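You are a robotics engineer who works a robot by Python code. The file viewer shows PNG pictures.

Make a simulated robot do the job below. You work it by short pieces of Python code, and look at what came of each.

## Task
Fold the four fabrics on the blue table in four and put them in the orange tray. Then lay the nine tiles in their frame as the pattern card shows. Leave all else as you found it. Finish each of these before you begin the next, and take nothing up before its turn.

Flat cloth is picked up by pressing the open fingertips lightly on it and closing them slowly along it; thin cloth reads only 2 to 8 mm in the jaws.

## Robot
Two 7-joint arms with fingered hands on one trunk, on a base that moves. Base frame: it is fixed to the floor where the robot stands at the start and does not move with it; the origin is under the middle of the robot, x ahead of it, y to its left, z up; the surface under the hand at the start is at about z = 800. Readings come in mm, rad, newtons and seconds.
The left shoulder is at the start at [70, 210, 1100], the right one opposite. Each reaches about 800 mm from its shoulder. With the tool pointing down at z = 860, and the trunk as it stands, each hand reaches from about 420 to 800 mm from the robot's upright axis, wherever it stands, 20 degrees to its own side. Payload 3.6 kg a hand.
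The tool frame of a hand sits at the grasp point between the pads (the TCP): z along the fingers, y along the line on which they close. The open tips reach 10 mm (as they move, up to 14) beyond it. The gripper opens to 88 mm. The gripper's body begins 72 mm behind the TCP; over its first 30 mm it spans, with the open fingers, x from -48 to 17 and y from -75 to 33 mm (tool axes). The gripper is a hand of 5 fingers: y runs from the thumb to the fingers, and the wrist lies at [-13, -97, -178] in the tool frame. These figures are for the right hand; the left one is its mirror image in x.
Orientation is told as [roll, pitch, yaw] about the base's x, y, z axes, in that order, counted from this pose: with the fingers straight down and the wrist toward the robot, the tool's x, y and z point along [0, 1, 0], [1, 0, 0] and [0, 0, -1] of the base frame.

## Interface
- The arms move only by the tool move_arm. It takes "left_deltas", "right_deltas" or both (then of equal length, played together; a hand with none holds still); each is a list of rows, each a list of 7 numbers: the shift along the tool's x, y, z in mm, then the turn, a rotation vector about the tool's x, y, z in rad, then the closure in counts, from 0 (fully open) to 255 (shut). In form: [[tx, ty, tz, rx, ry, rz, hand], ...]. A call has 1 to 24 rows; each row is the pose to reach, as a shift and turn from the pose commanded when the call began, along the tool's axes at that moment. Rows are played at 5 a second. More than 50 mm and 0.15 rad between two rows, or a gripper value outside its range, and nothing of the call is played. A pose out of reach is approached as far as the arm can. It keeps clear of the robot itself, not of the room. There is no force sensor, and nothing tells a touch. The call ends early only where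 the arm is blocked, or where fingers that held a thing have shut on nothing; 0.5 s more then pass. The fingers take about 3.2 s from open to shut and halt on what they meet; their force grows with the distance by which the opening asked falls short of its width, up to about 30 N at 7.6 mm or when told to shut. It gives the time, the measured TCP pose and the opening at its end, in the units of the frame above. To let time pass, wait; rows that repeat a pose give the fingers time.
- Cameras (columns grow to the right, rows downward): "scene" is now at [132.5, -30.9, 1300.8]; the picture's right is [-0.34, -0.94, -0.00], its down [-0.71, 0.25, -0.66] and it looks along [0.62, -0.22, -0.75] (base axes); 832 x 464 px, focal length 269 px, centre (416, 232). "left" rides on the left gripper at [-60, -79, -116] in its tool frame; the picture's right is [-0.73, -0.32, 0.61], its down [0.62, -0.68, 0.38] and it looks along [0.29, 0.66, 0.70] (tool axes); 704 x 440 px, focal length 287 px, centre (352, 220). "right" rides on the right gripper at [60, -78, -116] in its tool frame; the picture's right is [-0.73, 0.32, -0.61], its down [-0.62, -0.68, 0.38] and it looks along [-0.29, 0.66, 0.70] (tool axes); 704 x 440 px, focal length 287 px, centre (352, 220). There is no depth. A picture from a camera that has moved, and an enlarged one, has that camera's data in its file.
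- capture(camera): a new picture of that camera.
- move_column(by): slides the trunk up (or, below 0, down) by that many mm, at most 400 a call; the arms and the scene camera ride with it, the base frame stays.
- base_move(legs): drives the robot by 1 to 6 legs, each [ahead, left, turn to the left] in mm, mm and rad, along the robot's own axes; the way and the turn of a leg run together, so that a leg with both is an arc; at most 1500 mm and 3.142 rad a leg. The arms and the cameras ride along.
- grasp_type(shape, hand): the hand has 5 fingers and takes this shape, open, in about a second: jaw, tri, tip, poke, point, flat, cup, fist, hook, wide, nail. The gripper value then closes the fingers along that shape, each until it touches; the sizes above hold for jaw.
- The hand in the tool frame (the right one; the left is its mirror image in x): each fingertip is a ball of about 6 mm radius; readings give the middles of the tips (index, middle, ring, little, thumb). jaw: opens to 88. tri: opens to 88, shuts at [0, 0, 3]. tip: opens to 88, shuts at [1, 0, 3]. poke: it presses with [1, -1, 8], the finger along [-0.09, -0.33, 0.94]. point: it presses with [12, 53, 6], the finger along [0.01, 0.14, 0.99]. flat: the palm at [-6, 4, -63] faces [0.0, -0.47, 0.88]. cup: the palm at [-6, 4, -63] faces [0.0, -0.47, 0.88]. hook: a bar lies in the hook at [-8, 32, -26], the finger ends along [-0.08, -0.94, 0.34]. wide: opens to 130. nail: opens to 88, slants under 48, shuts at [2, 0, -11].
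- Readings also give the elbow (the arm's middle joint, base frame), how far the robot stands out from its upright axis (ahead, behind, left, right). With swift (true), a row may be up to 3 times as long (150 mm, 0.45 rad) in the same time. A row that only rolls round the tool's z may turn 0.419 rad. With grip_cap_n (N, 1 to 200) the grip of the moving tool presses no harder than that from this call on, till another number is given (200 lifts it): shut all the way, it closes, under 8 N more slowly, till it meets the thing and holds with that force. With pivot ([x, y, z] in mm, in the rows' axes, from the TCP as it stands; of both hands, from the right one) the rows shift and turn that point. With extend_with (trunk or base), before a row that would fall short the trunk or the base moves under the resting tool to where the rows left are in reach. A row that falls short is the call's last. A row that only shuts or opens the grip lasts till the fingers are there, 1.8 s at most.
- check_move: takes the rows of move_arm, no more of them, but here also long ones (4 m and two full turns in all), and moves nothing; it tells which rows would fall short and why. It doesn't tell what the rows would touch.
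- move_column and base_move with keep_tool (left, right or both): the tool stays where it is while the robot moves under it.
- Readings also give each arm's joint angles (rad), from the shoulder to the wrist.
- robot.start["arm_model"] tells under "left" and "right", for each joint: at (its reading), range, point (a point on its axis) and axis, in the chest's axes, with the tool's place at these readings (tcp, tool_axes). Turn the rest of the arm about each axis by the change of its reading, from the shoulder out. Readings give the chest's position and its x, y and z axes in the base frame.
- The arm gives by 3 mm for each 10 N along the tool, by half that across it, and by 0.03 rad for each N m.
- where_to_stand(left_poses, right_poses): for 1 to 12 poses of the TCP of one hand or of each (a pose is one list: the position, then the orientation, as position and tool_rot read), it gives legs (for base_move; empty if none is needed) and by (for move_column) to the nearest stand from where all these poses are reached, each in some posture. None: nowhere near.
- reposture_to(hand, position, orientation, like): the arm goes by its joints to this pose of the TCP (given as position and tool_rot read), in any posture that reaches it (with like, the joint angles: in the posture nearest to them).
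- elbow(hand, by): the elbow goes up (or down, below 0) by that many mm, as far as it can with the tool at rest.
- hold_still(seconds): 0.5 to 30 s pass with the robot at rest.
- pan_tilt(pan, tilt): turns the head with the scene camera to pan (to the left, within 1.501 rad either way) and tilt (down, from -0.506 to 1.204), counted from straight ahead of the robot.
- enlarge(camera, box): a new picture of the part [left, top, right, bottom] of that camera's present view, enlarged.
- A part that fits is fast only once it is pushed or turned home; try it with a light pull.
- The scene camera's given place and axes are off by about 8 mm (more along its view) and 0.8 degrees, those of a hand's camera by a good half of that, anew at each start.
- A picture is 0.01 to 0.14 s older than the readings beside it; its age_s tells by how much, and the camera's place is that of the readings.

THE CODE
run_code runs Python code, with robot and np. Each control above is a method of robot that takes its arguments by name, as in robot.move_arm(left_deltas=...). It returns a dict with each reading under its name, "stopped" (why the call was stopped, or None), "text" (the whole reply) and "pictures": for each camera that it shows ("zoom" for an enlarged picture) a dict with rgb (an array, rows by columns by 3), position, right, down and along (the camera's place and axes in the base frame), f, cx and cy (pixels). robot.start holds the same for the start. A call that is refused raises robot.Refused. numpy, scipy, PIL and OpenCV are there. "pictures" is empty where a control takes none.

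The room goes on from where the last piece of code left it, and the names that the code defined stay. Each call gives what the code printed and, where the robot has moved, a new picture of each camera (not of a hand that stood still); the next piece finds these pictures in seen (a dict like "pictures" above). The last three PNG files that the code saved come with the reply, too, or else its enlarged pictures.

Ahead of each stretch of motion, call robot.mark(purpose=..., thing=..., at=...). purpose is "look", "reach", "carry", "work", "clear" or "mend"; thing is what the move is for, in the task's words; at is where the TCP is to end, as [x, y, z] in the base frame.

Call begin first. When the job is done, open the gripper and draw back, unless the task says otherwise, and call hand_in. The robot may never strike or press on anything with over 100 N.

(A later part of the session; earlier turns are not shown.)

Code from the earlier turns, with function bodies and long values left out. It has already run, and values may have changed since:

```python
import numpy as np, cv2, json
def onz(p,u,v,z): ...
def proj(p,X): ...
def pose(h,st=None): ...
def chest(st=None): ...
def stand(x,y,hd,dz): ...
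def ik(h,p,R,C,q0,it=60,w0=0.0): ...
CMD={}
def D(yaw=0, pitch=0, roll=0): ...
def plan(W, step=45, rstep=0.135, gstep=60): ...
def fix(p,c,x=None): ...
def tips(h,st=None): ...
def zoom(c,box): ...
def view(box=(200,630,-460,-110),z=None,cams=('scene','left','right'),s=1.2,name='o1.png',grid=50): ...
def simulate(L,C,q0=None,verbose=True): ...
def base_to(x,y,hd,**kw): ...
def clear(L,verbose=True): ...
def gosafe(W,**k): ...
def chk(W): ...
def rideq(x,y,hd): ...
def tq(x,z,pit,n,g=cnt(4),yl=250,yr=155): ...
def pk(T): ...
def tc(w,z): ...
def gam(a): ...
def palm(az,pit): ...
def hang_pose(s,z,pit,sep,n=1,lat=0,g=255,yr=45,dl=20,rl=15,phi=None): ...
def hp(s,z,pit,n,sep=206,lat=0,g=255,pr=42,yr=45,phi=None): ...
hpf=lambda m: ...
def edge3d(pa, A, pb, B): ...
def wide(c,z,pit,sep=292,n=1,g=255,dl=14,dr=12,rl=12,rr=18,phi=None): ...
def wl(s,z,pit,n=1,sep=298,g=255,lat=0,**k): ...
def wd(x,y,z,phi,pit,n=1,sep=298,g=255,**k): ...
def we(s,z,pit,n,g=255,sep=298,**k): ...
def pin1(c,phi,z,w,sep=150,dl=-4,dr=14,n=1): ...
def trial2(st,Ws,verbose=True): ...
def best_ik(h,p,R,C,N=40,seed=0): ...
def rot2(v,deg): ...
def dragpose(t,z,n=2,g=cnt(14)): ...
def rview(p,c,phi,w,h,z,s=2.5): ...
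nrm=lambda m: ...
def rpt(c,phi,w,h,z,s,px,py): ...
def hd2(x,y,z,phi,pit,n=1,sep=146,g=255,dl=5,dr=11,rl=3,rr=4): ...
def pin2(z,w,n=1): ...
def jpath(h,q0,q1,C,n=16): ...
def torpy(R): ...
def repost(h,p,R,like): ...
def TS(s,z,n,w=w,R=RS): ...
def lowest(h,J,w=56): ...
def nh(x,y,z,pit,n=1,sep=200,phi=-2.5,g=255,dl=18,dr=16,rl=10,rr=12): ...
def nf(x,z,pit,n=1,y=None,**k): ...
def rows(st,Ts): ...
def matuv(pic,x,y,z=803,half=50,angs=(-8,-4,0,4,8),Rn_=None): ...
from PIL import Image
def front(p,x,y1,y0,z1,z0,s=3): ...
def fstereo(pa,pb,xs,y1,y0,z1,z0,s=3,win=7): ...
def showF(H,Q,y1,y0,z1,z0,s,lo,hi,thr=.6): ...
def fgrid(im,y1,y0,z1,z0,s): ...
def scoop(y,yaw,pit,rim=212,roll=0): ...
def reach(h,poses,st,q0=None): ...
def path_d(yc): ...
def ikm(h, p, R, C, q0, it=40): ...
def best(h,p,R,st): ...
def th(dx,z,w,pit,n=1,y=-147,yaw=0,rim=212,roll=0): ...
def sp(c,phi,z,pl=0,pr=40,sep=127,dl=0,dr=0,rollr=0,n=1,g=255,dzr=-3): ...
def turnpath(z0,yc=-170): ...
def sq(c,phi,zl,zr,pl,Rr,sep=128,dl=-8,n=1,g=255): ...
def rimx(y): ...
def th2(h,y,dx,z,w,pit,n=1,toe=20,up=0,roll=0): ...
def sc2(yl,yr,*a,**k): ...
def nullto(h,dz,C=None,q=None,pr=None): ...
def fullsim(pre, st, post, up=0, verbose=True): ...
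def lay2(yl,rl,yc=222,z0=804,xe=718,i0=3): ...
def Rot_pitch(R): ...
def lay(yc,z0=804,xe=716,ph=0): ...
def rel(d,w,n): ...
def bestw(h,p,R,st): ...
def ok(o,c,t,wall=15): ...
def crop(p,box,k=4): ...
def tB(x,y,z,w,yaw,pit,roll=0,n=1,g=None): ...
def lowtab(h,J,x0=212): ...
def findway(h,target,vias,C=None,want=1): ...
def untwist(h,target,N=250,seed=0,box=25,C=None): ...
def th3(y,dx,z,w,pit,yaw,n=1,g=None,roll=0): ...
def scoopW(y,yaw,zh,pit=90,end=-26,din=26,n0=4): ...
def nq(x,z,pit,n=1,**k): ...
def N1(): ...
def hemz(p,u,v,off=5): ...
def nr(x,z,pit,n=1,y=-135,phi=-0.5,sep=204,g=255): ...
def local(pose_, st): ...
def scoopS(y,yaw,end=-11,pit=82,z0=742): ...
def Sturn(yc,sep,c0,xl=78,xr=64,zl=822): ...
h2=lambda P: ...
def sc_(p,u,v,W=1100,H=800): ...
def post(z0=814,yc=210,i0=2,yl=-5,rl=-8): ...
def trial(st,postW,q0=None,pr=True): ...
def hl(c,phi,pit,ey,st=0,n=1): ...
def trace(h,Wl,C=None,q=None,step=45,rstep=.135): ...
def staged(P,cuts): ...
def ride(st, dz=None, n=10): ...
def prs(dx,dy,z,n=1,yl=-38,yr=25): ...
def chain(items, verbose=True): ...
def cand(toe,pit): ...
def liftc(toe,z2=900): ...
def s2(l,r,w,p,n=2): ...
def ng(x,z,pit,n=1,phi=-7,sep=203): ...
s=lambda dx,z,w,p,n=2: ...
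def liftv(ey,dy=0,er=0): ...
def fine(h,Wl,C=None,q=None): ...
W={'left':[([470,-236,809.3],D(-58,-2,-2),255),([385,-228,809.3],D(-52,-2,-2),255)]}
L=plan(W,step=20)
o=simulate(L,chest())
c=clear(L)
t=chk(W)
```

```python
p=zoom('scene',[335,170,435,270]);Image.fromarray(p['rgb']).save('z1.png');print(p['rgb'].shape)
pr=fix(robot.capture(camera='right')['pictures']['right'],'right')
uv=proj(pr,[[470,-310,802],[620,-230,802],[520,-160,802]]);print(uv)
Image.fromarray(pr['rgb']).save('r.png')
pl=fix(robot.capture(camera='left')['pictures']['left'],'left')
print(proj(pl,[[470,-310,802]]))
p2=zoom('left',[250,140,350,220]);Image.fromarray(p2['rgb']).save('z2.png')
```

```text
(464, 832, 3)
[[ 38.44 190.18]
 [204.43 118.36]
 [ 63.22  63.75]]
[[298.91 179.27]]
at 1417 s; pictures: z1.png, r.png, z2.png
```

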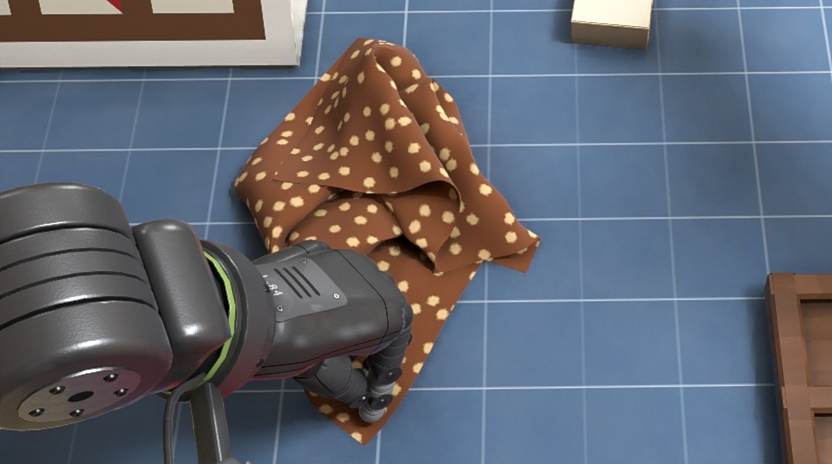

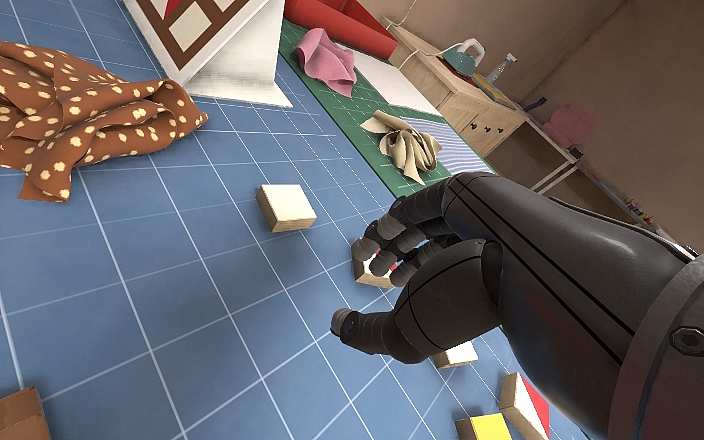

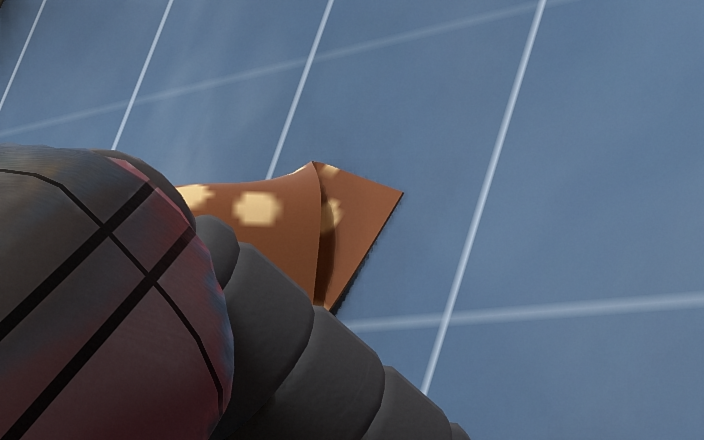

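```python
p=zoom('right',[0,60,220,215]);Image.fromarray(gam(p['rgb']) if 'gam' in globals() else p['rgb']).save('z1.png')
p=zoom('scene',[345,172,420,240]);Image.fromarray(p['rgb']).resize((1248,696),Image.LANCZOS).save('z2.png')
p=zoom('right',[0,125,110,210]);Image.fromarray(p['rgb']).save('z3.png')
```

```text
at 1420 s; pictures: z1.png, z2.png, z3.png
```

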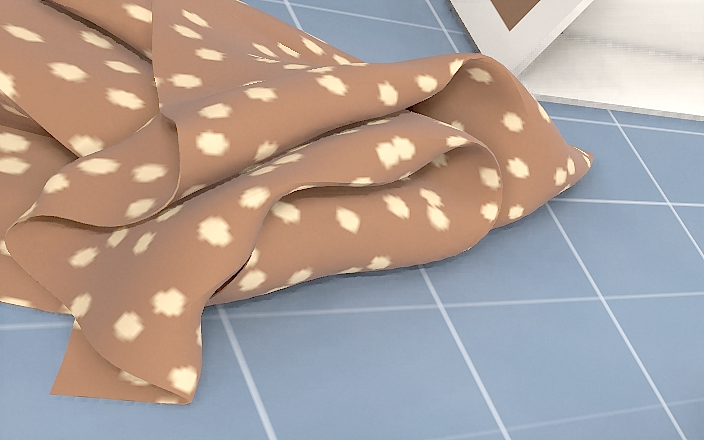

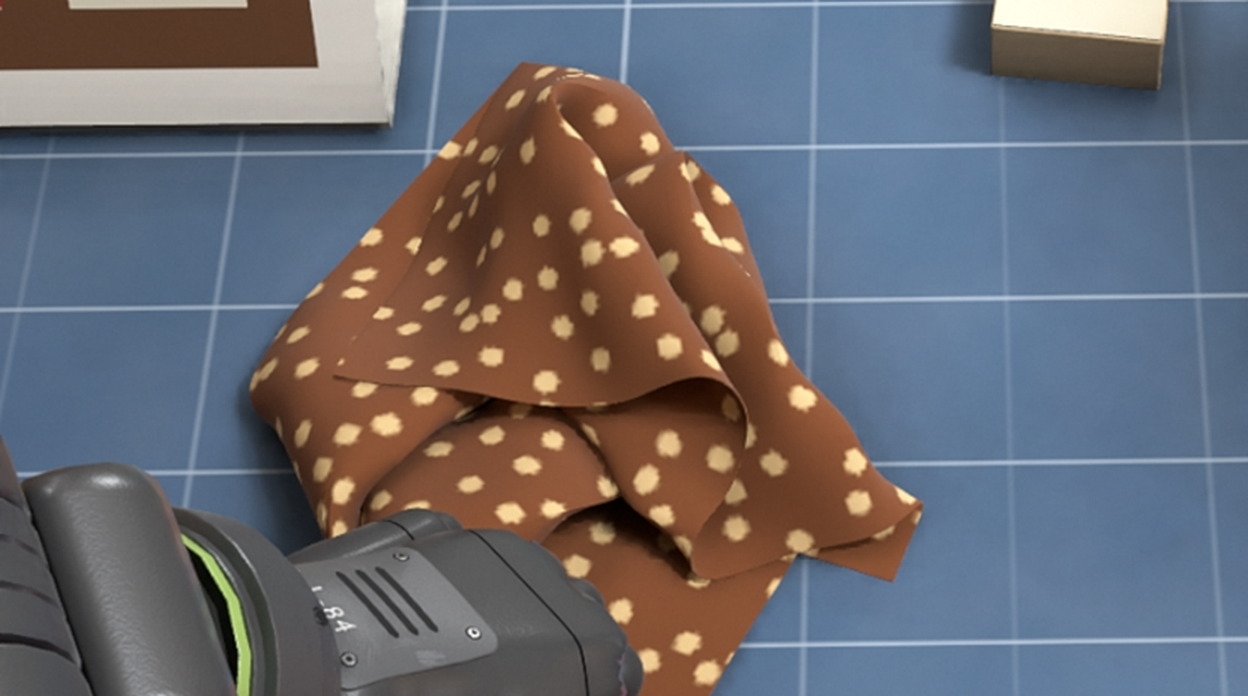

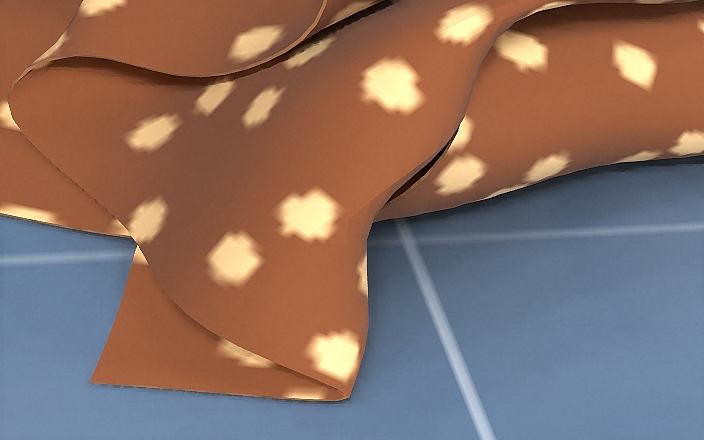

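```python
pS=zoom('scene',[345,172,420,240]);pR=zoom('right',[0,125,110,210]);pL=zoom('left',[250,140,350,220])
for nm,s_,r_,l_ in [('tip',(893/1.5,580/1.5),(92,382),(404,193)),('fold',(921/1.5,506/1.5),(349,399),(314,162)),('hem2',(803/1.5,555/1.5),(137,242),None)]:
    print(nm,onz(pS,*s_,802).round(1),onz(pR,*r_,802).round(1),None if l_ is None else onz(pL,*l_,802).round(1))
```

```text
tip [ 459.7 -313.3  802. ] [ 459.5 -315.4  802. ] [ 458.6 -311.9  802. ]
fold [ 480.4 -321.2  802. ] [ 481.  -323.4  802. ] [ 481.7 -321.5  802. ]
hem2 [ 468.2 -291.8  802. ] [ 468.2 -292.5  802. ] None
at 1422 s; pictures: 1874_zoom.png, 1875_zoom.png, 1876_zoom.png
```

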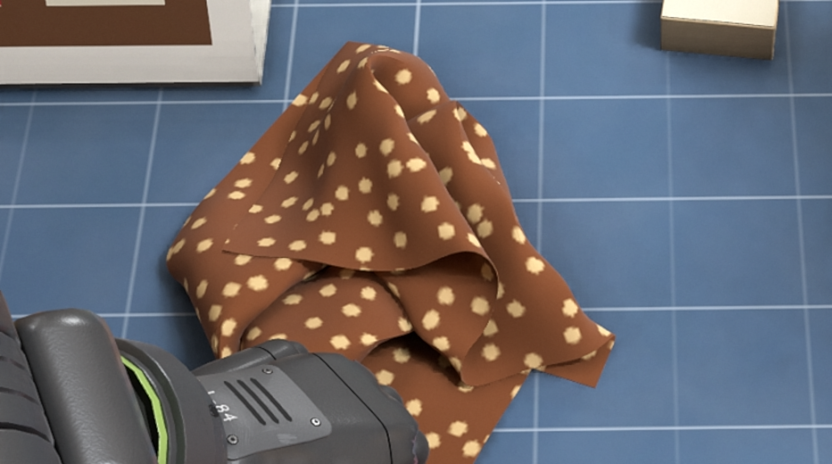

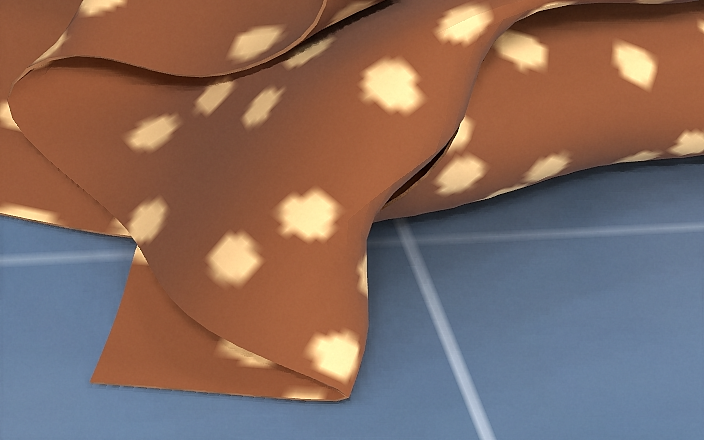

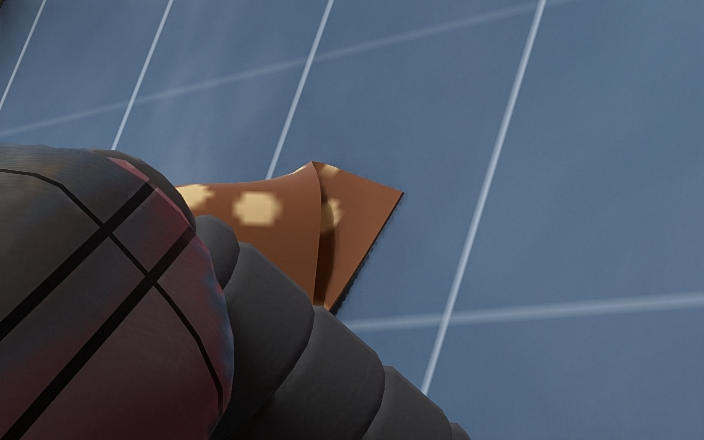

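```python
Rr=D(42,0,0)
W={'left':[(None,None,None)]*3,'right':[([500,-370,870],D(38,4,4),255,8),([473,-309,828],Rr,255,5),([472,-307,811],Rr,255,3)]}
L=plan(W);o=simulate(L,chest());c=clear(L);t=chk({'right':W['right']});print(t)
# reach after the base has backed 130
for bx in (-128,):
    C=stand(bx,-298,np.radians(-3.3),90)
    for P_,R_ in [([472,-307,811],Rr),([540,-300,811],D(35,0,0))]:
        q,e,pts=ik('right',np.array(P_,float),R_,C,o['right']['q'],it=60);print(bx,P_,round(e,1),q.round(2))
```

```text
left err 0.0 margin 0.35 wall 309 q [ 0.61  0.9  -1.21  2.16  0.69 -0.94  0.39] elbow end [ 223.  120. 1022.]
right err 0.0 margin 0.34 wall 804 q [ 0.78  0.45 -1.25  1.77  0.59 -1.04  0.47] elbow end [ 264. -636.  990.]
{'left': {'card': 181, 'tray': 331, 'wall': 579}, 'right': {'card': 157, 'tray': 380, 'wall': 761}, 'hands': 53}
every row is in reach
-128 [472, -307, 811] 0.0 [ 0.97  0.24 -1.23  1.17  0.92 -0.85  0.08]
-128 [540, -300, 811] 0.0 [ 1.08 -0.03 -1.16  0.61  1.02 -0.75 -0.11]
at 1424 s; pictures: scene
```

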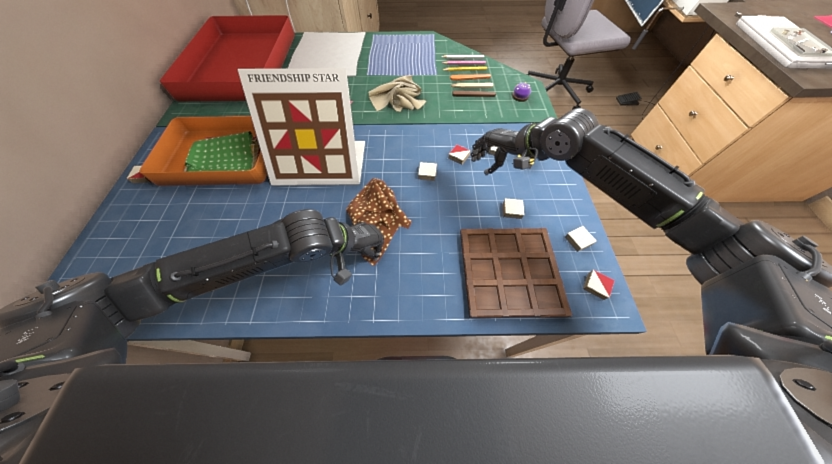

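```python
robot.mark(purpose='reach',thing='brown fabric corner',at=[472,-307,811])
if ok(o,c,t): gosafe({'right':W['right']})
v=view((300,700,-420,-80),z=805,s=1.5)
```

```text
["right joints allow a turn about the tool's z of: [0.524, -1.92]"]
 right p=[ 473.  -307.7  810.7] err=[ 1.  -0.7 -0.3] rerr=[0.   0.   0.29] w=0.0 elb=[263.0, -637.0, 990.0] q=[ 0.78  0.45 -1.24  1.77  0.59 -1.04  0.47]
 t 1427.8 chest [3.2, -305.7, 1189.6] stands [520.0, 270.0, 500.0, 380.0] stopped: None
at 1428 s; pictures: scene, right, o1.png
```

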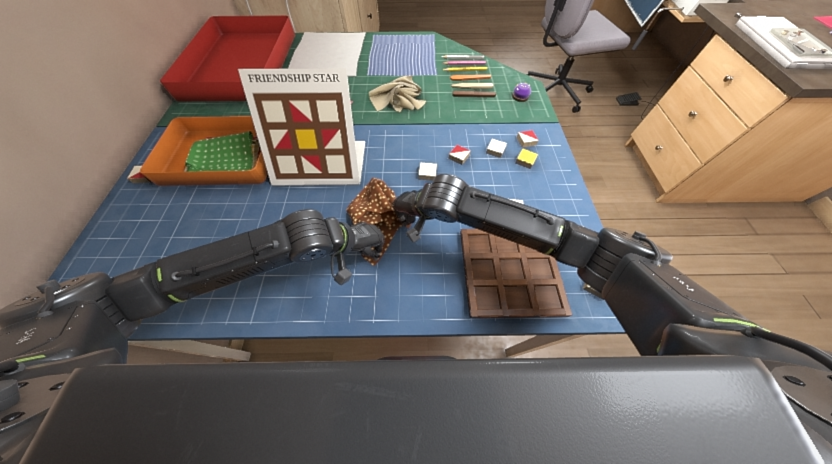

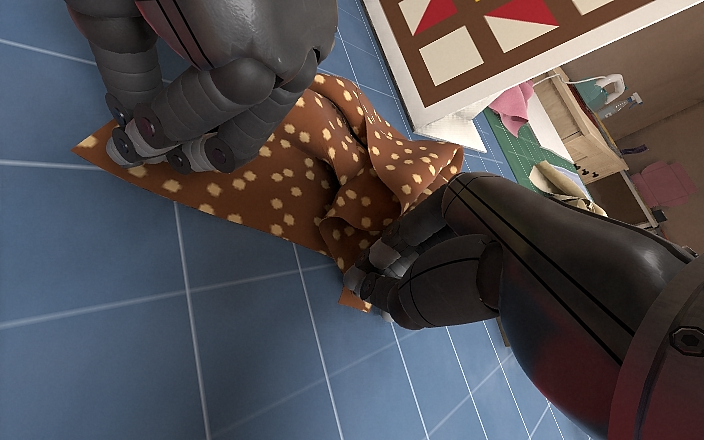

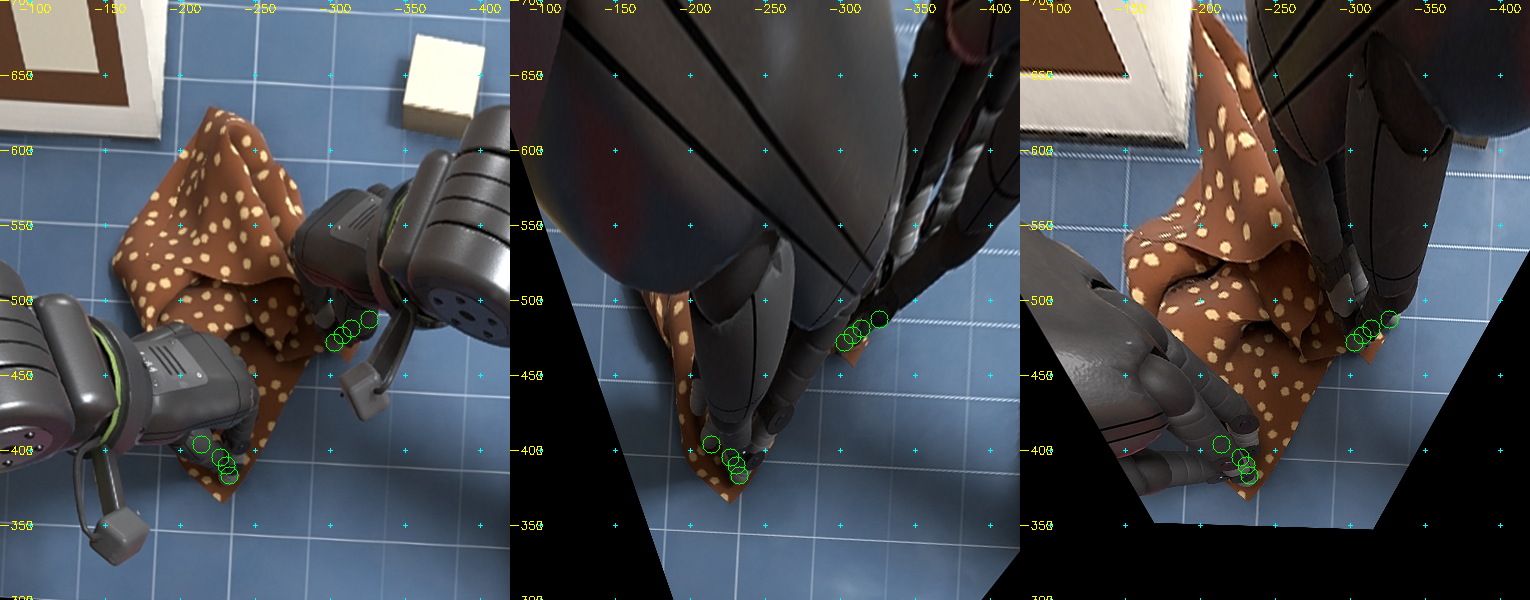

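```python
print(tips('right').round(1),tips('left').round(1))
robot.mark(purpose='work',thing='brown fabric',at=[472,-307,809])
gosafe({'right':[([472,-307,808.5],Rr,255,2)]})
print(tips('right').round(1))
```

```text
[[ 471.8 -302.9  807.6]
 [ 481.1 -314.   807.3]
 [ 487.  -326.1  811. ]
 [ 496.  -333.2  821.6]
 [ 476.3 -308.1  810.4]] [[ 382.8 -232.9  808.9]
 [ 395.  -226.8  807.1]
 [ 403.5 -214.   809.8]
 [ 414.8 -207.8  819.9]
 [ 389.3 -231.3  809.9]]
["right joints allow a turn about the tool's z of: [0.524, -1.92]"]
 right p=[ 473.  -307.4  810.3] err=[ 1.  -0.4  1.8] rerr=[-0.23 -0.    0.29] w=0.0 elb=[263.0, -637.0, 990.0] q=[ 0.77  0.45 -1.24  1.77  0.58 -1.04  0.47]
 t 1428.7 chest [3.0, -305.7, 1189.7] stands [520.0, 270.0, 500.0, 380.0] stopped: None
[[ 471.8 -302.6  807.2]
 [ 481.1 -313.7  806.9]
 [ 486.7 -326.1  810.8]
 [ 496.  -333.   821.2]
 [ 476.3 -307.8  810. ]]
at 1429 s; pictures: scene
```

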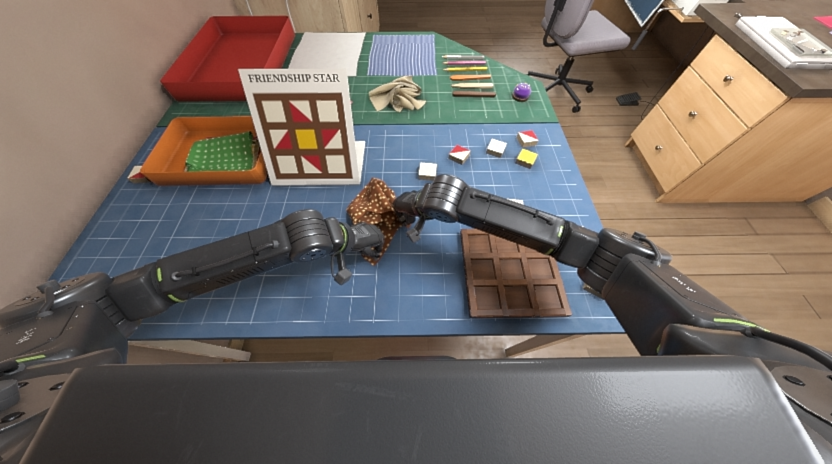

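```python
robot.mark(purpose='work',thing='brown fabric',at=[265,-222,810])
base_to(-118,-299,-3.2,keep_tool='right')
print(pose('left')[0],pose('right')[0],CMD['left'][0],CMD['right'][0])
v=view((200,660,-420,-80),z=805,s=1.3)
```

```text
base [-114.8, -302.6, -0.05] stands [640.0, 270.0, 510.0, 340.0] None
[ 268.3 -223.4  811.3] [ 474.1 -307.8  810. ] [ 268.3 -223.4  811.3] [ 474.1 -307.8  810. ]
at 1432 s; pictures: scene, left, o1.png
```

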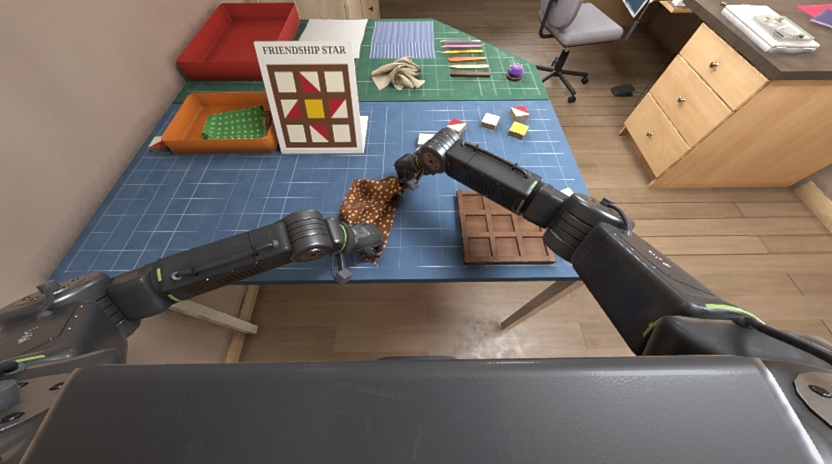

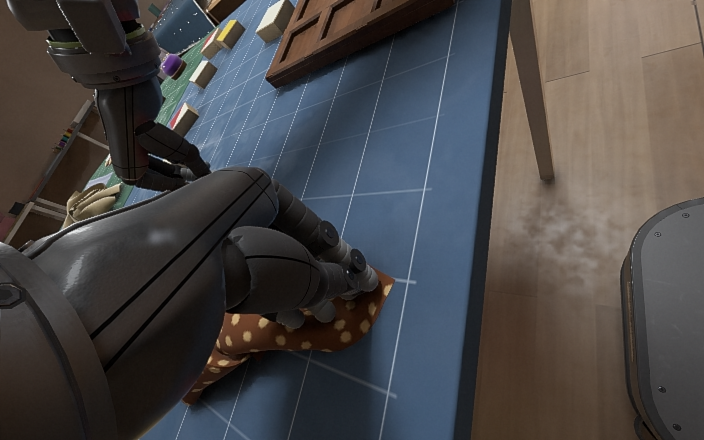

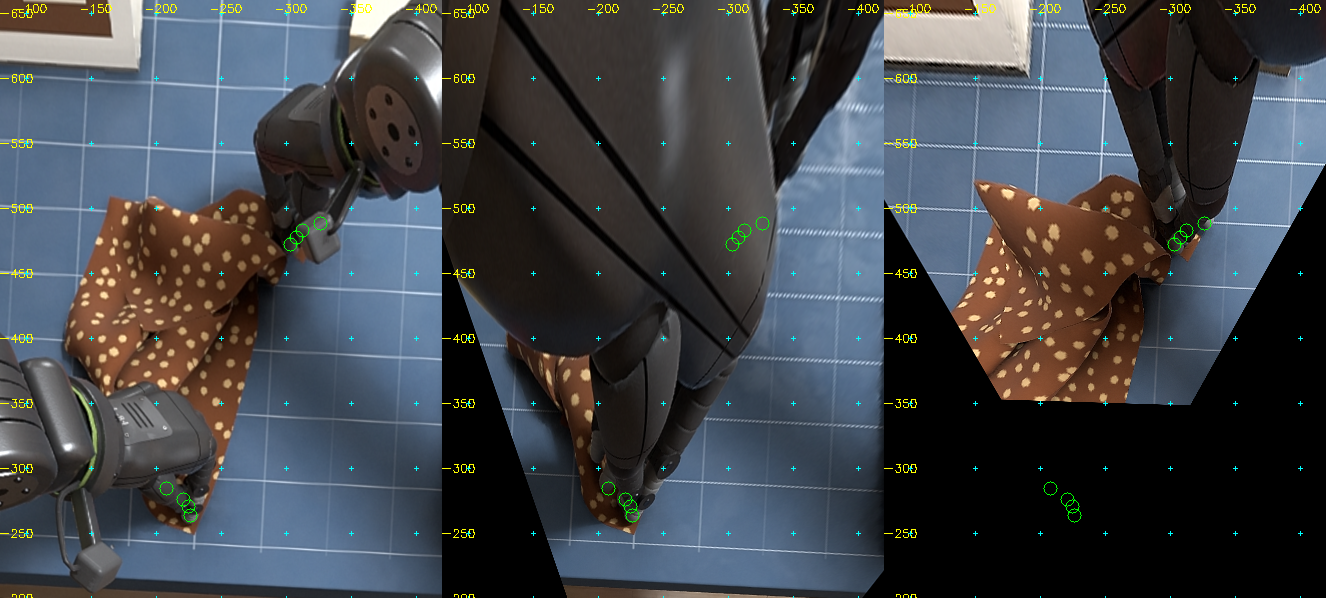

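```python
W={'left':[([245,-221,811.3],CMD['left'][1],255)],'right':[([552,-305,810.0],D(36,0,0),255)]}
L=plan(W,step=16);o=simulate(L,chest());c=clear(L);t=chk(W);print(t)
if ok(o,c,t):
    robot.mark(purpose='work',thing='brown fabric',at=[552,-305,810])
    gosafe(W,step=16)
v=view((200,660,-420,-80),z=805,s=1.3)
```

```text
left err 0.0 margin 0.28 wall 300 q [ 0.57  0.93 -1.21  2.23  0.63 -0.95  0.43] elbow end [  94.  132. 1022.]
right err 0.0 margin 0.35 wall 793 q [ 1.09 -0.05 -1.12  0.53  1.06 -0.74 -0.21] elbow end [ 220. -483. 1061.]
{'left': {'card': 298, 'tray': 423, 'wall': 576}, 'right': {'card': 106, 'tray': 358, 'wall': 759}, 'hands': 105}
every row is in reach
["left joints allow a turn about the tool's z of: [3.84, -0.524]", "right joints allow a turn about the tool's z of: [1.047, 0.0]"]
 left p=[ 245.1 -220.7  812.1] err=[0.1 0.3 0.8] rerr=[-0.12 -0.   -0.11] w=0.0 elb=[92.0, 132.0, 1024.0] q=[ 0.57  0.94 -1.21  2.24  0.62 -0.95  0.43]
 right p=[ 552.3 -304.4  810.1] err=[0.3 0.6 0.1] rerr=[-0.11  0.   -0.33] w=0.0 elb=[219.0, -488.0, 1058.0] q=[ 1.08 -0.04 -1.11  0.56  1.04 -0.75 -0.19]
 t 1435.7 chest [-115.0, -299.0, 1189.5] stands [720.0, 270.0, 510.0, 270.0] stopped: None
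at 1436 s; pictures: scene, right, left, o1.png
```

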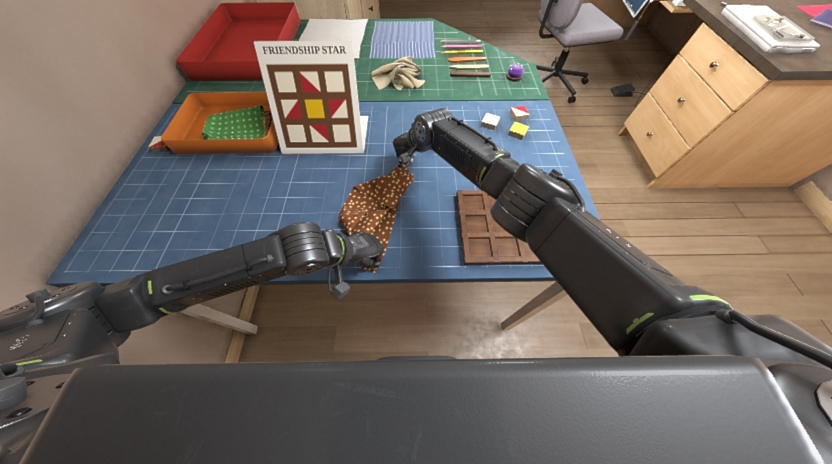

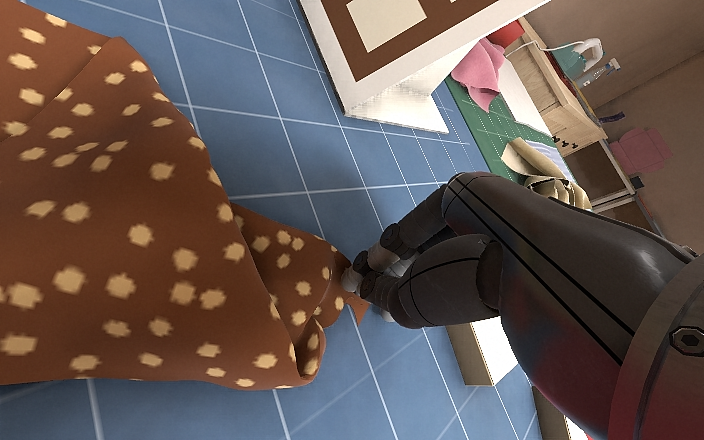

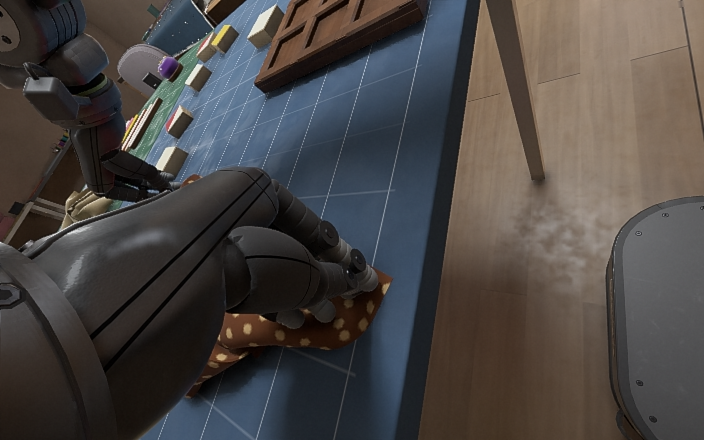

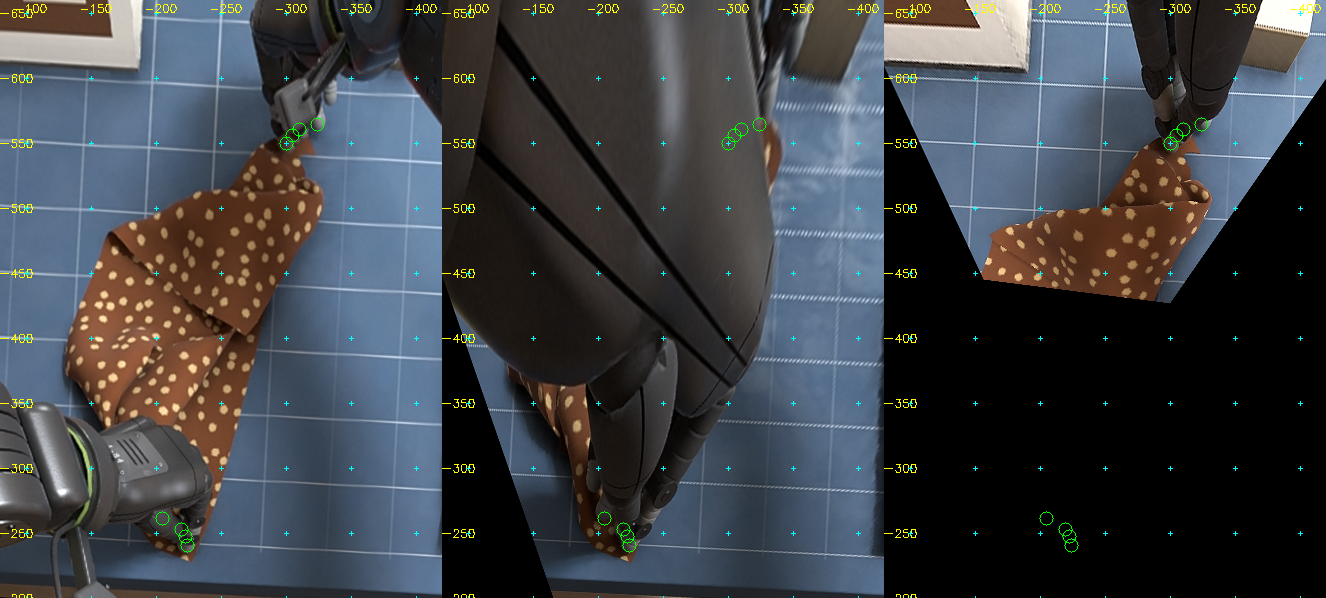

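```python
p=zoom('scene',[325,158,435,278]);Image.fromarray(gam(p['rgb'])).resize((1664,928),Image.LANCZOS).save('z1.png')
pS=zoom('scene',[330,190,400,245]);Image.fromarray(gam(pS['rgb'])).resize((1248,696),Image.LANCZOS).save('z2.png')
p=zoom('left',[170,280,400,420]);Image.fromarray(gam(p['rgb'])).save('z3.png')
```

```text
at 1439 s; pictures: z1.png, z2.png, z3.png
```

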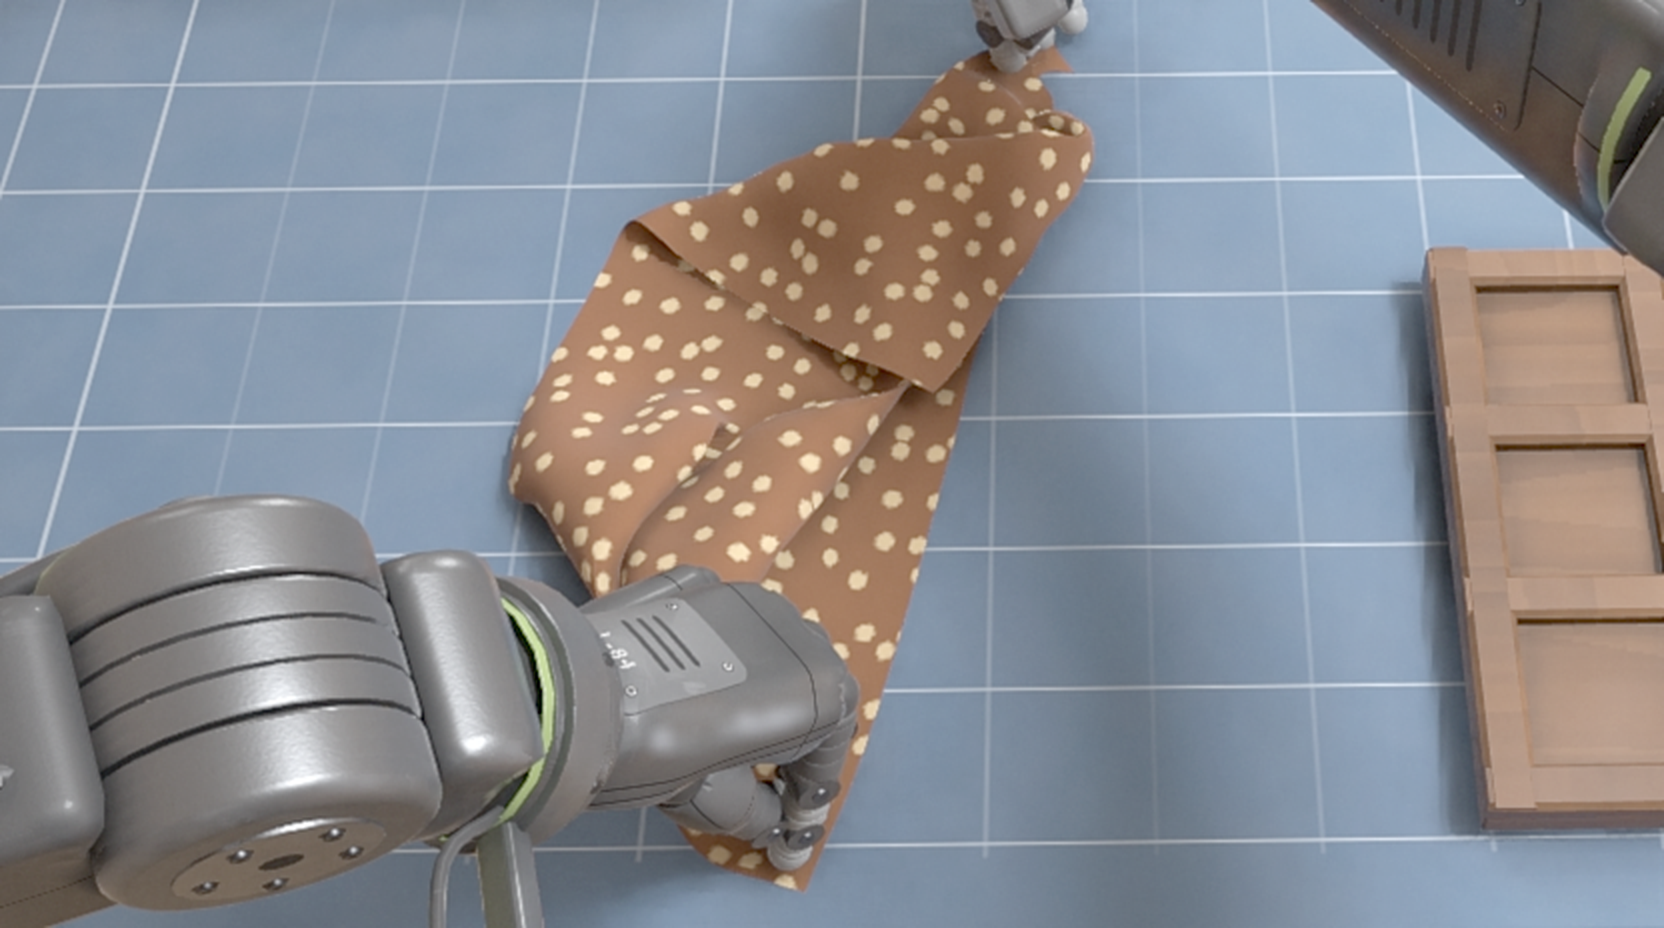

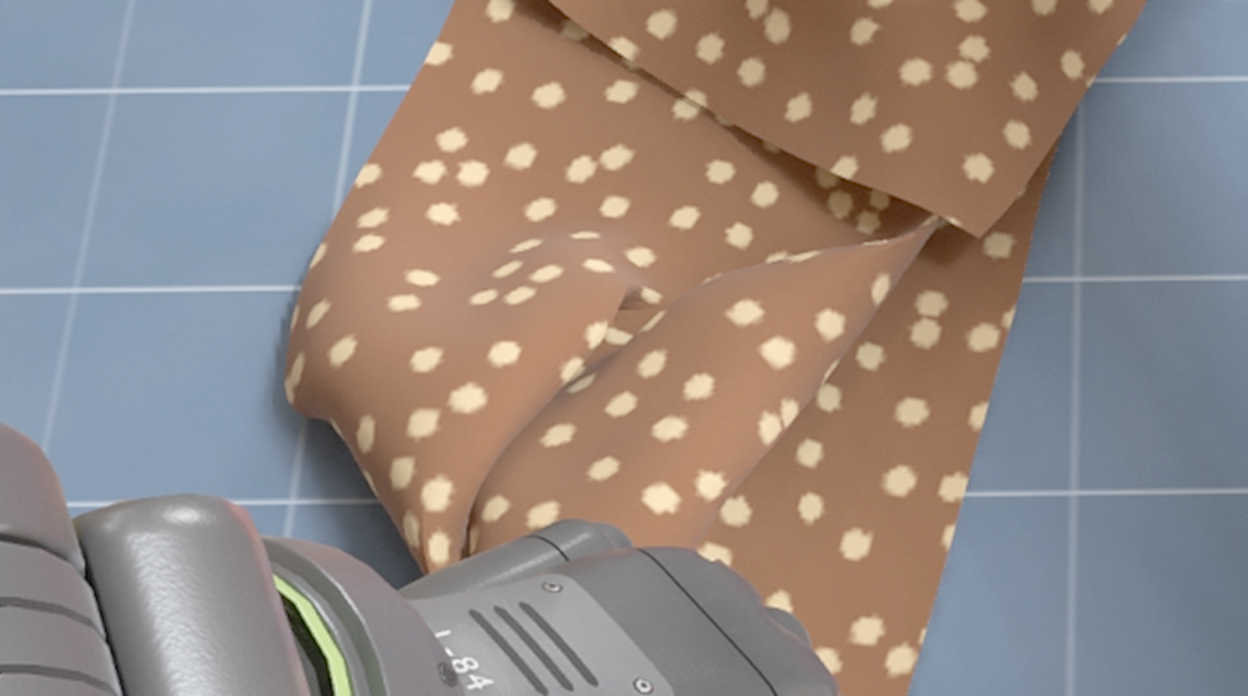

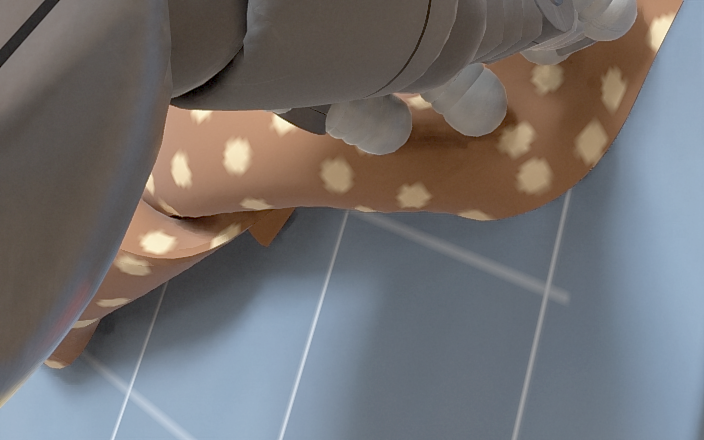

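```python
pL=zoom('left',[180,325,290,400]);im=pL['rgb'].astype(float);im=(255*(im/im.max())**0.5).astype(np.uint8);Image.fromarray(im).resize((1408,880),Image.LANCZOS).save('z3.png')
pL0=zoom('left',[170,280,400,420])
for n,uv,z in [('tip',(268,245),802),('hemA',(295,210),802),('hemB',(245,228),802),('F1',(55,367),802),('u',(150,205),812)]: print(n,onz(pL0,*uv,z).round(1))
print(pL0['position'])
```

```text
tip [ 317.  -169.1  802. ]
hemA [ 311.7 -177.   802. ]
hemB [ 326.  -170.5  802. ]
F1 [ 380.1 -128.9  802. ]
u [ 347.7 -170.2  812. ]
[ 154.08 -199.02  933.56]
at 1442 s; pictures: z3.png
```

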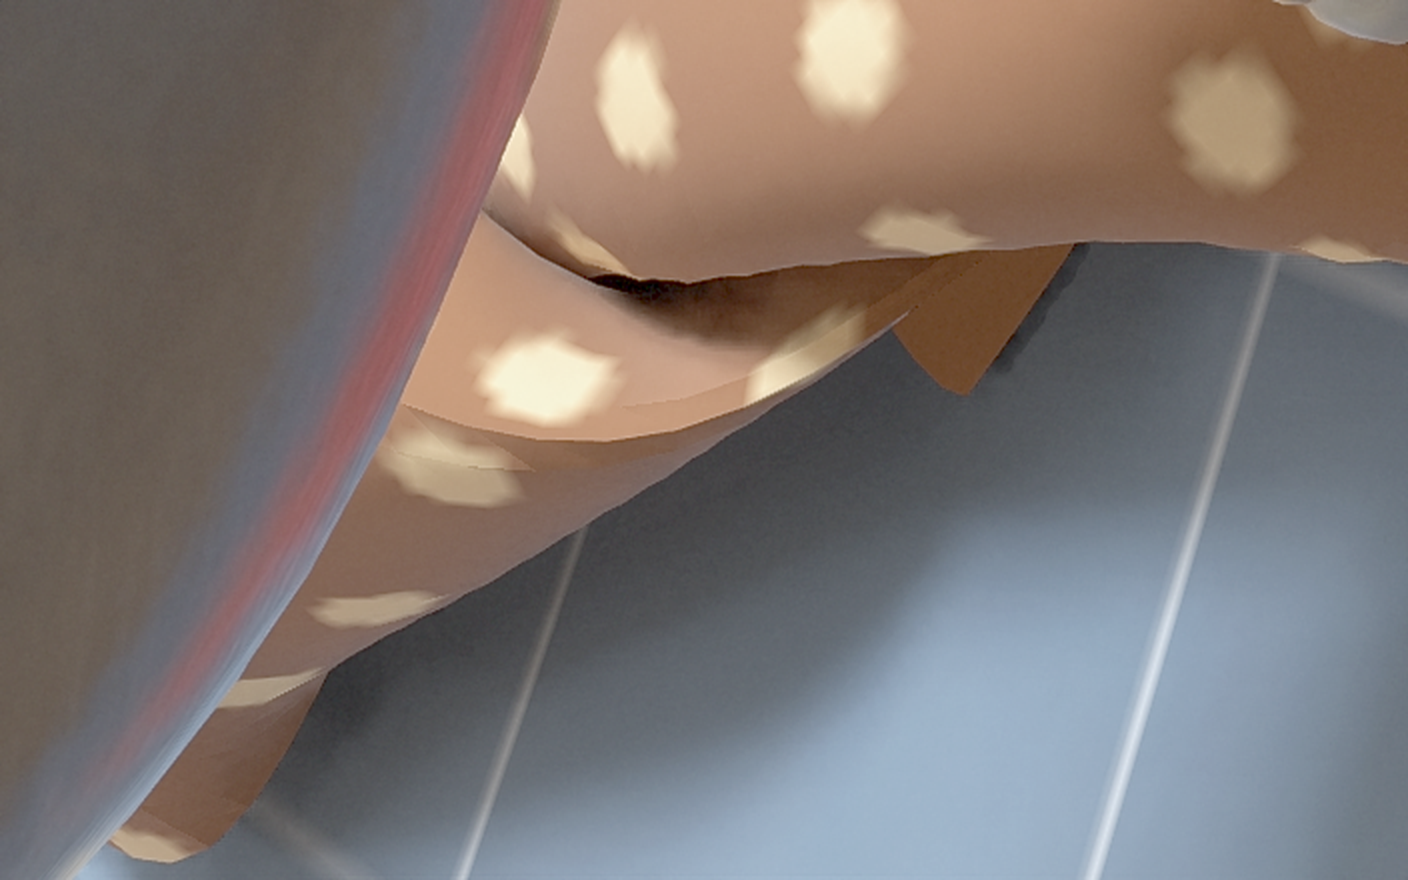

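```python
def up(h,d): return (CMD[h][0]+[0,0,d],CMD[h][1],None,2)
W={'left':[up('left',30),([270,-150,868],D(-60,12,-2),255),([296,-128,850],D(-65,20,0),255)],
   'right':[up('right',30),([400,-310,880],D(46,0,0),255),([250,-245,850],D(56,0,0),255)]}
L=plan(W);o=simulate(L,chest());c=clear(L);t=chk(W);print(t)
```

```text
left err 0.0 margin 0.21 wall 238 q [ 0.59  1.3  -1.19  2.04  1.96 -0.33 -1.02] elbow end [  47.  194. 1106.]
right err 0.0 margin 0.21 wall 761 q [ 0.78  0.4  -1.34  2.06  0.57 -1.2   0.49] elbow end [ 148. -616.  986.]
{'left': {'card': 282, 'tray': 348, 'wall': 422}, 'right': {'card': 109, 'tray': 358, 'wall': 703}, 'hands': 69}
every row is in reach
at 1444 s; pictures: scene
```

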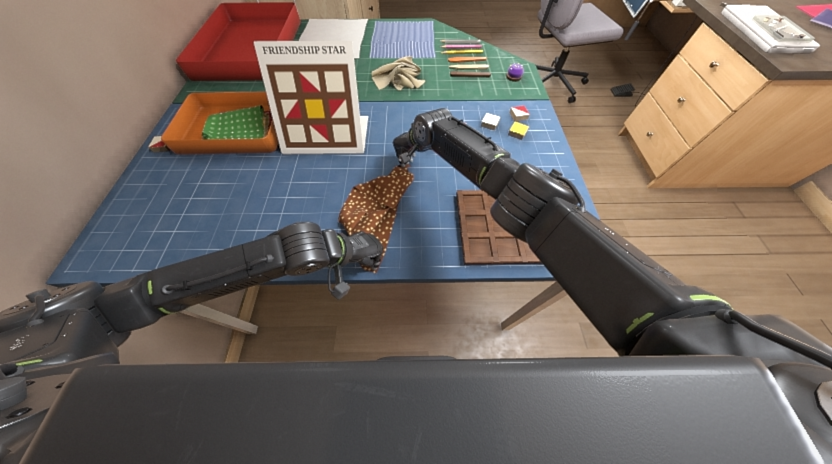

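```python
W={'left':[up('left',30),([270,-150,868],D(-52,10,-2),255),([292,-128,850],D(-50,17,0),255)],
   'right':[up('right',30),([400,-310,880],D(46,0,0),255),([250,-250,850],D(56,0,0),255)]}
L=plan(W);o=simulate(L,chest());c=clear(L);t=chk(W);print(t)
if ok(o,c,t):
    robot.mark(purpose='reach',thing='brown fabric corners',at=[292,-128,850])
    gosafe(W)
v=view((200,480,-340,-80),z=803,s=2.0,grid=25)
```

```text
left err 0.0 margin 0.19 wall 237 q [ 0.47  1.33 -1.11  2.19  0.75 -0.29  0.29] elbow end [  35.  197. 1105.]
right err 0.0 margin 0.22 wall 766 q [ 0.78  0.42 -1.34  2.07  0.58 -1.2   0.49] elbow end [ 146. -621.  987.]
{'left': {'card': 288, 'tray': 351, 'wall': 447}, 'right': {'card': 109, 'tray': 358, 'wall': 708}, 'hands': 72}
every row is in reach
["left joints allow a turn about the tool's z of: [0.0, -1.222]", "right joints allow a turn about the tool's z of: [0.349, -2.793]"]
 left p=[ 292.6 -127.6  849.9] err=[ 0.6  0.4 -0.1] rerr=[ 0.1   0.18 -0.2 ] w=0.0 elb=[32.0, 195.0, 1107.0] q=[ 0.45  1.33 -1.1   2.19  0.74 -0.29  0.29]
 right p=[ 250.1 -250.7  850.3] err=[ 0.1 -0.7  0.3] rerr=[0.29 0.12 0.31] w=0.0 elb=[152.0, -624.0, 995.0] q=[ 0.81  0.42 -1.38  2.07  0.58 -1.19  0.53]
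 t 1449.5 chest [-115.4, -298.9, 1190.2] stands [440.0, 270.0, 570.0, 370.0] stopped: None
at 1450 s; pictures: scene, right, left, o1.png
```

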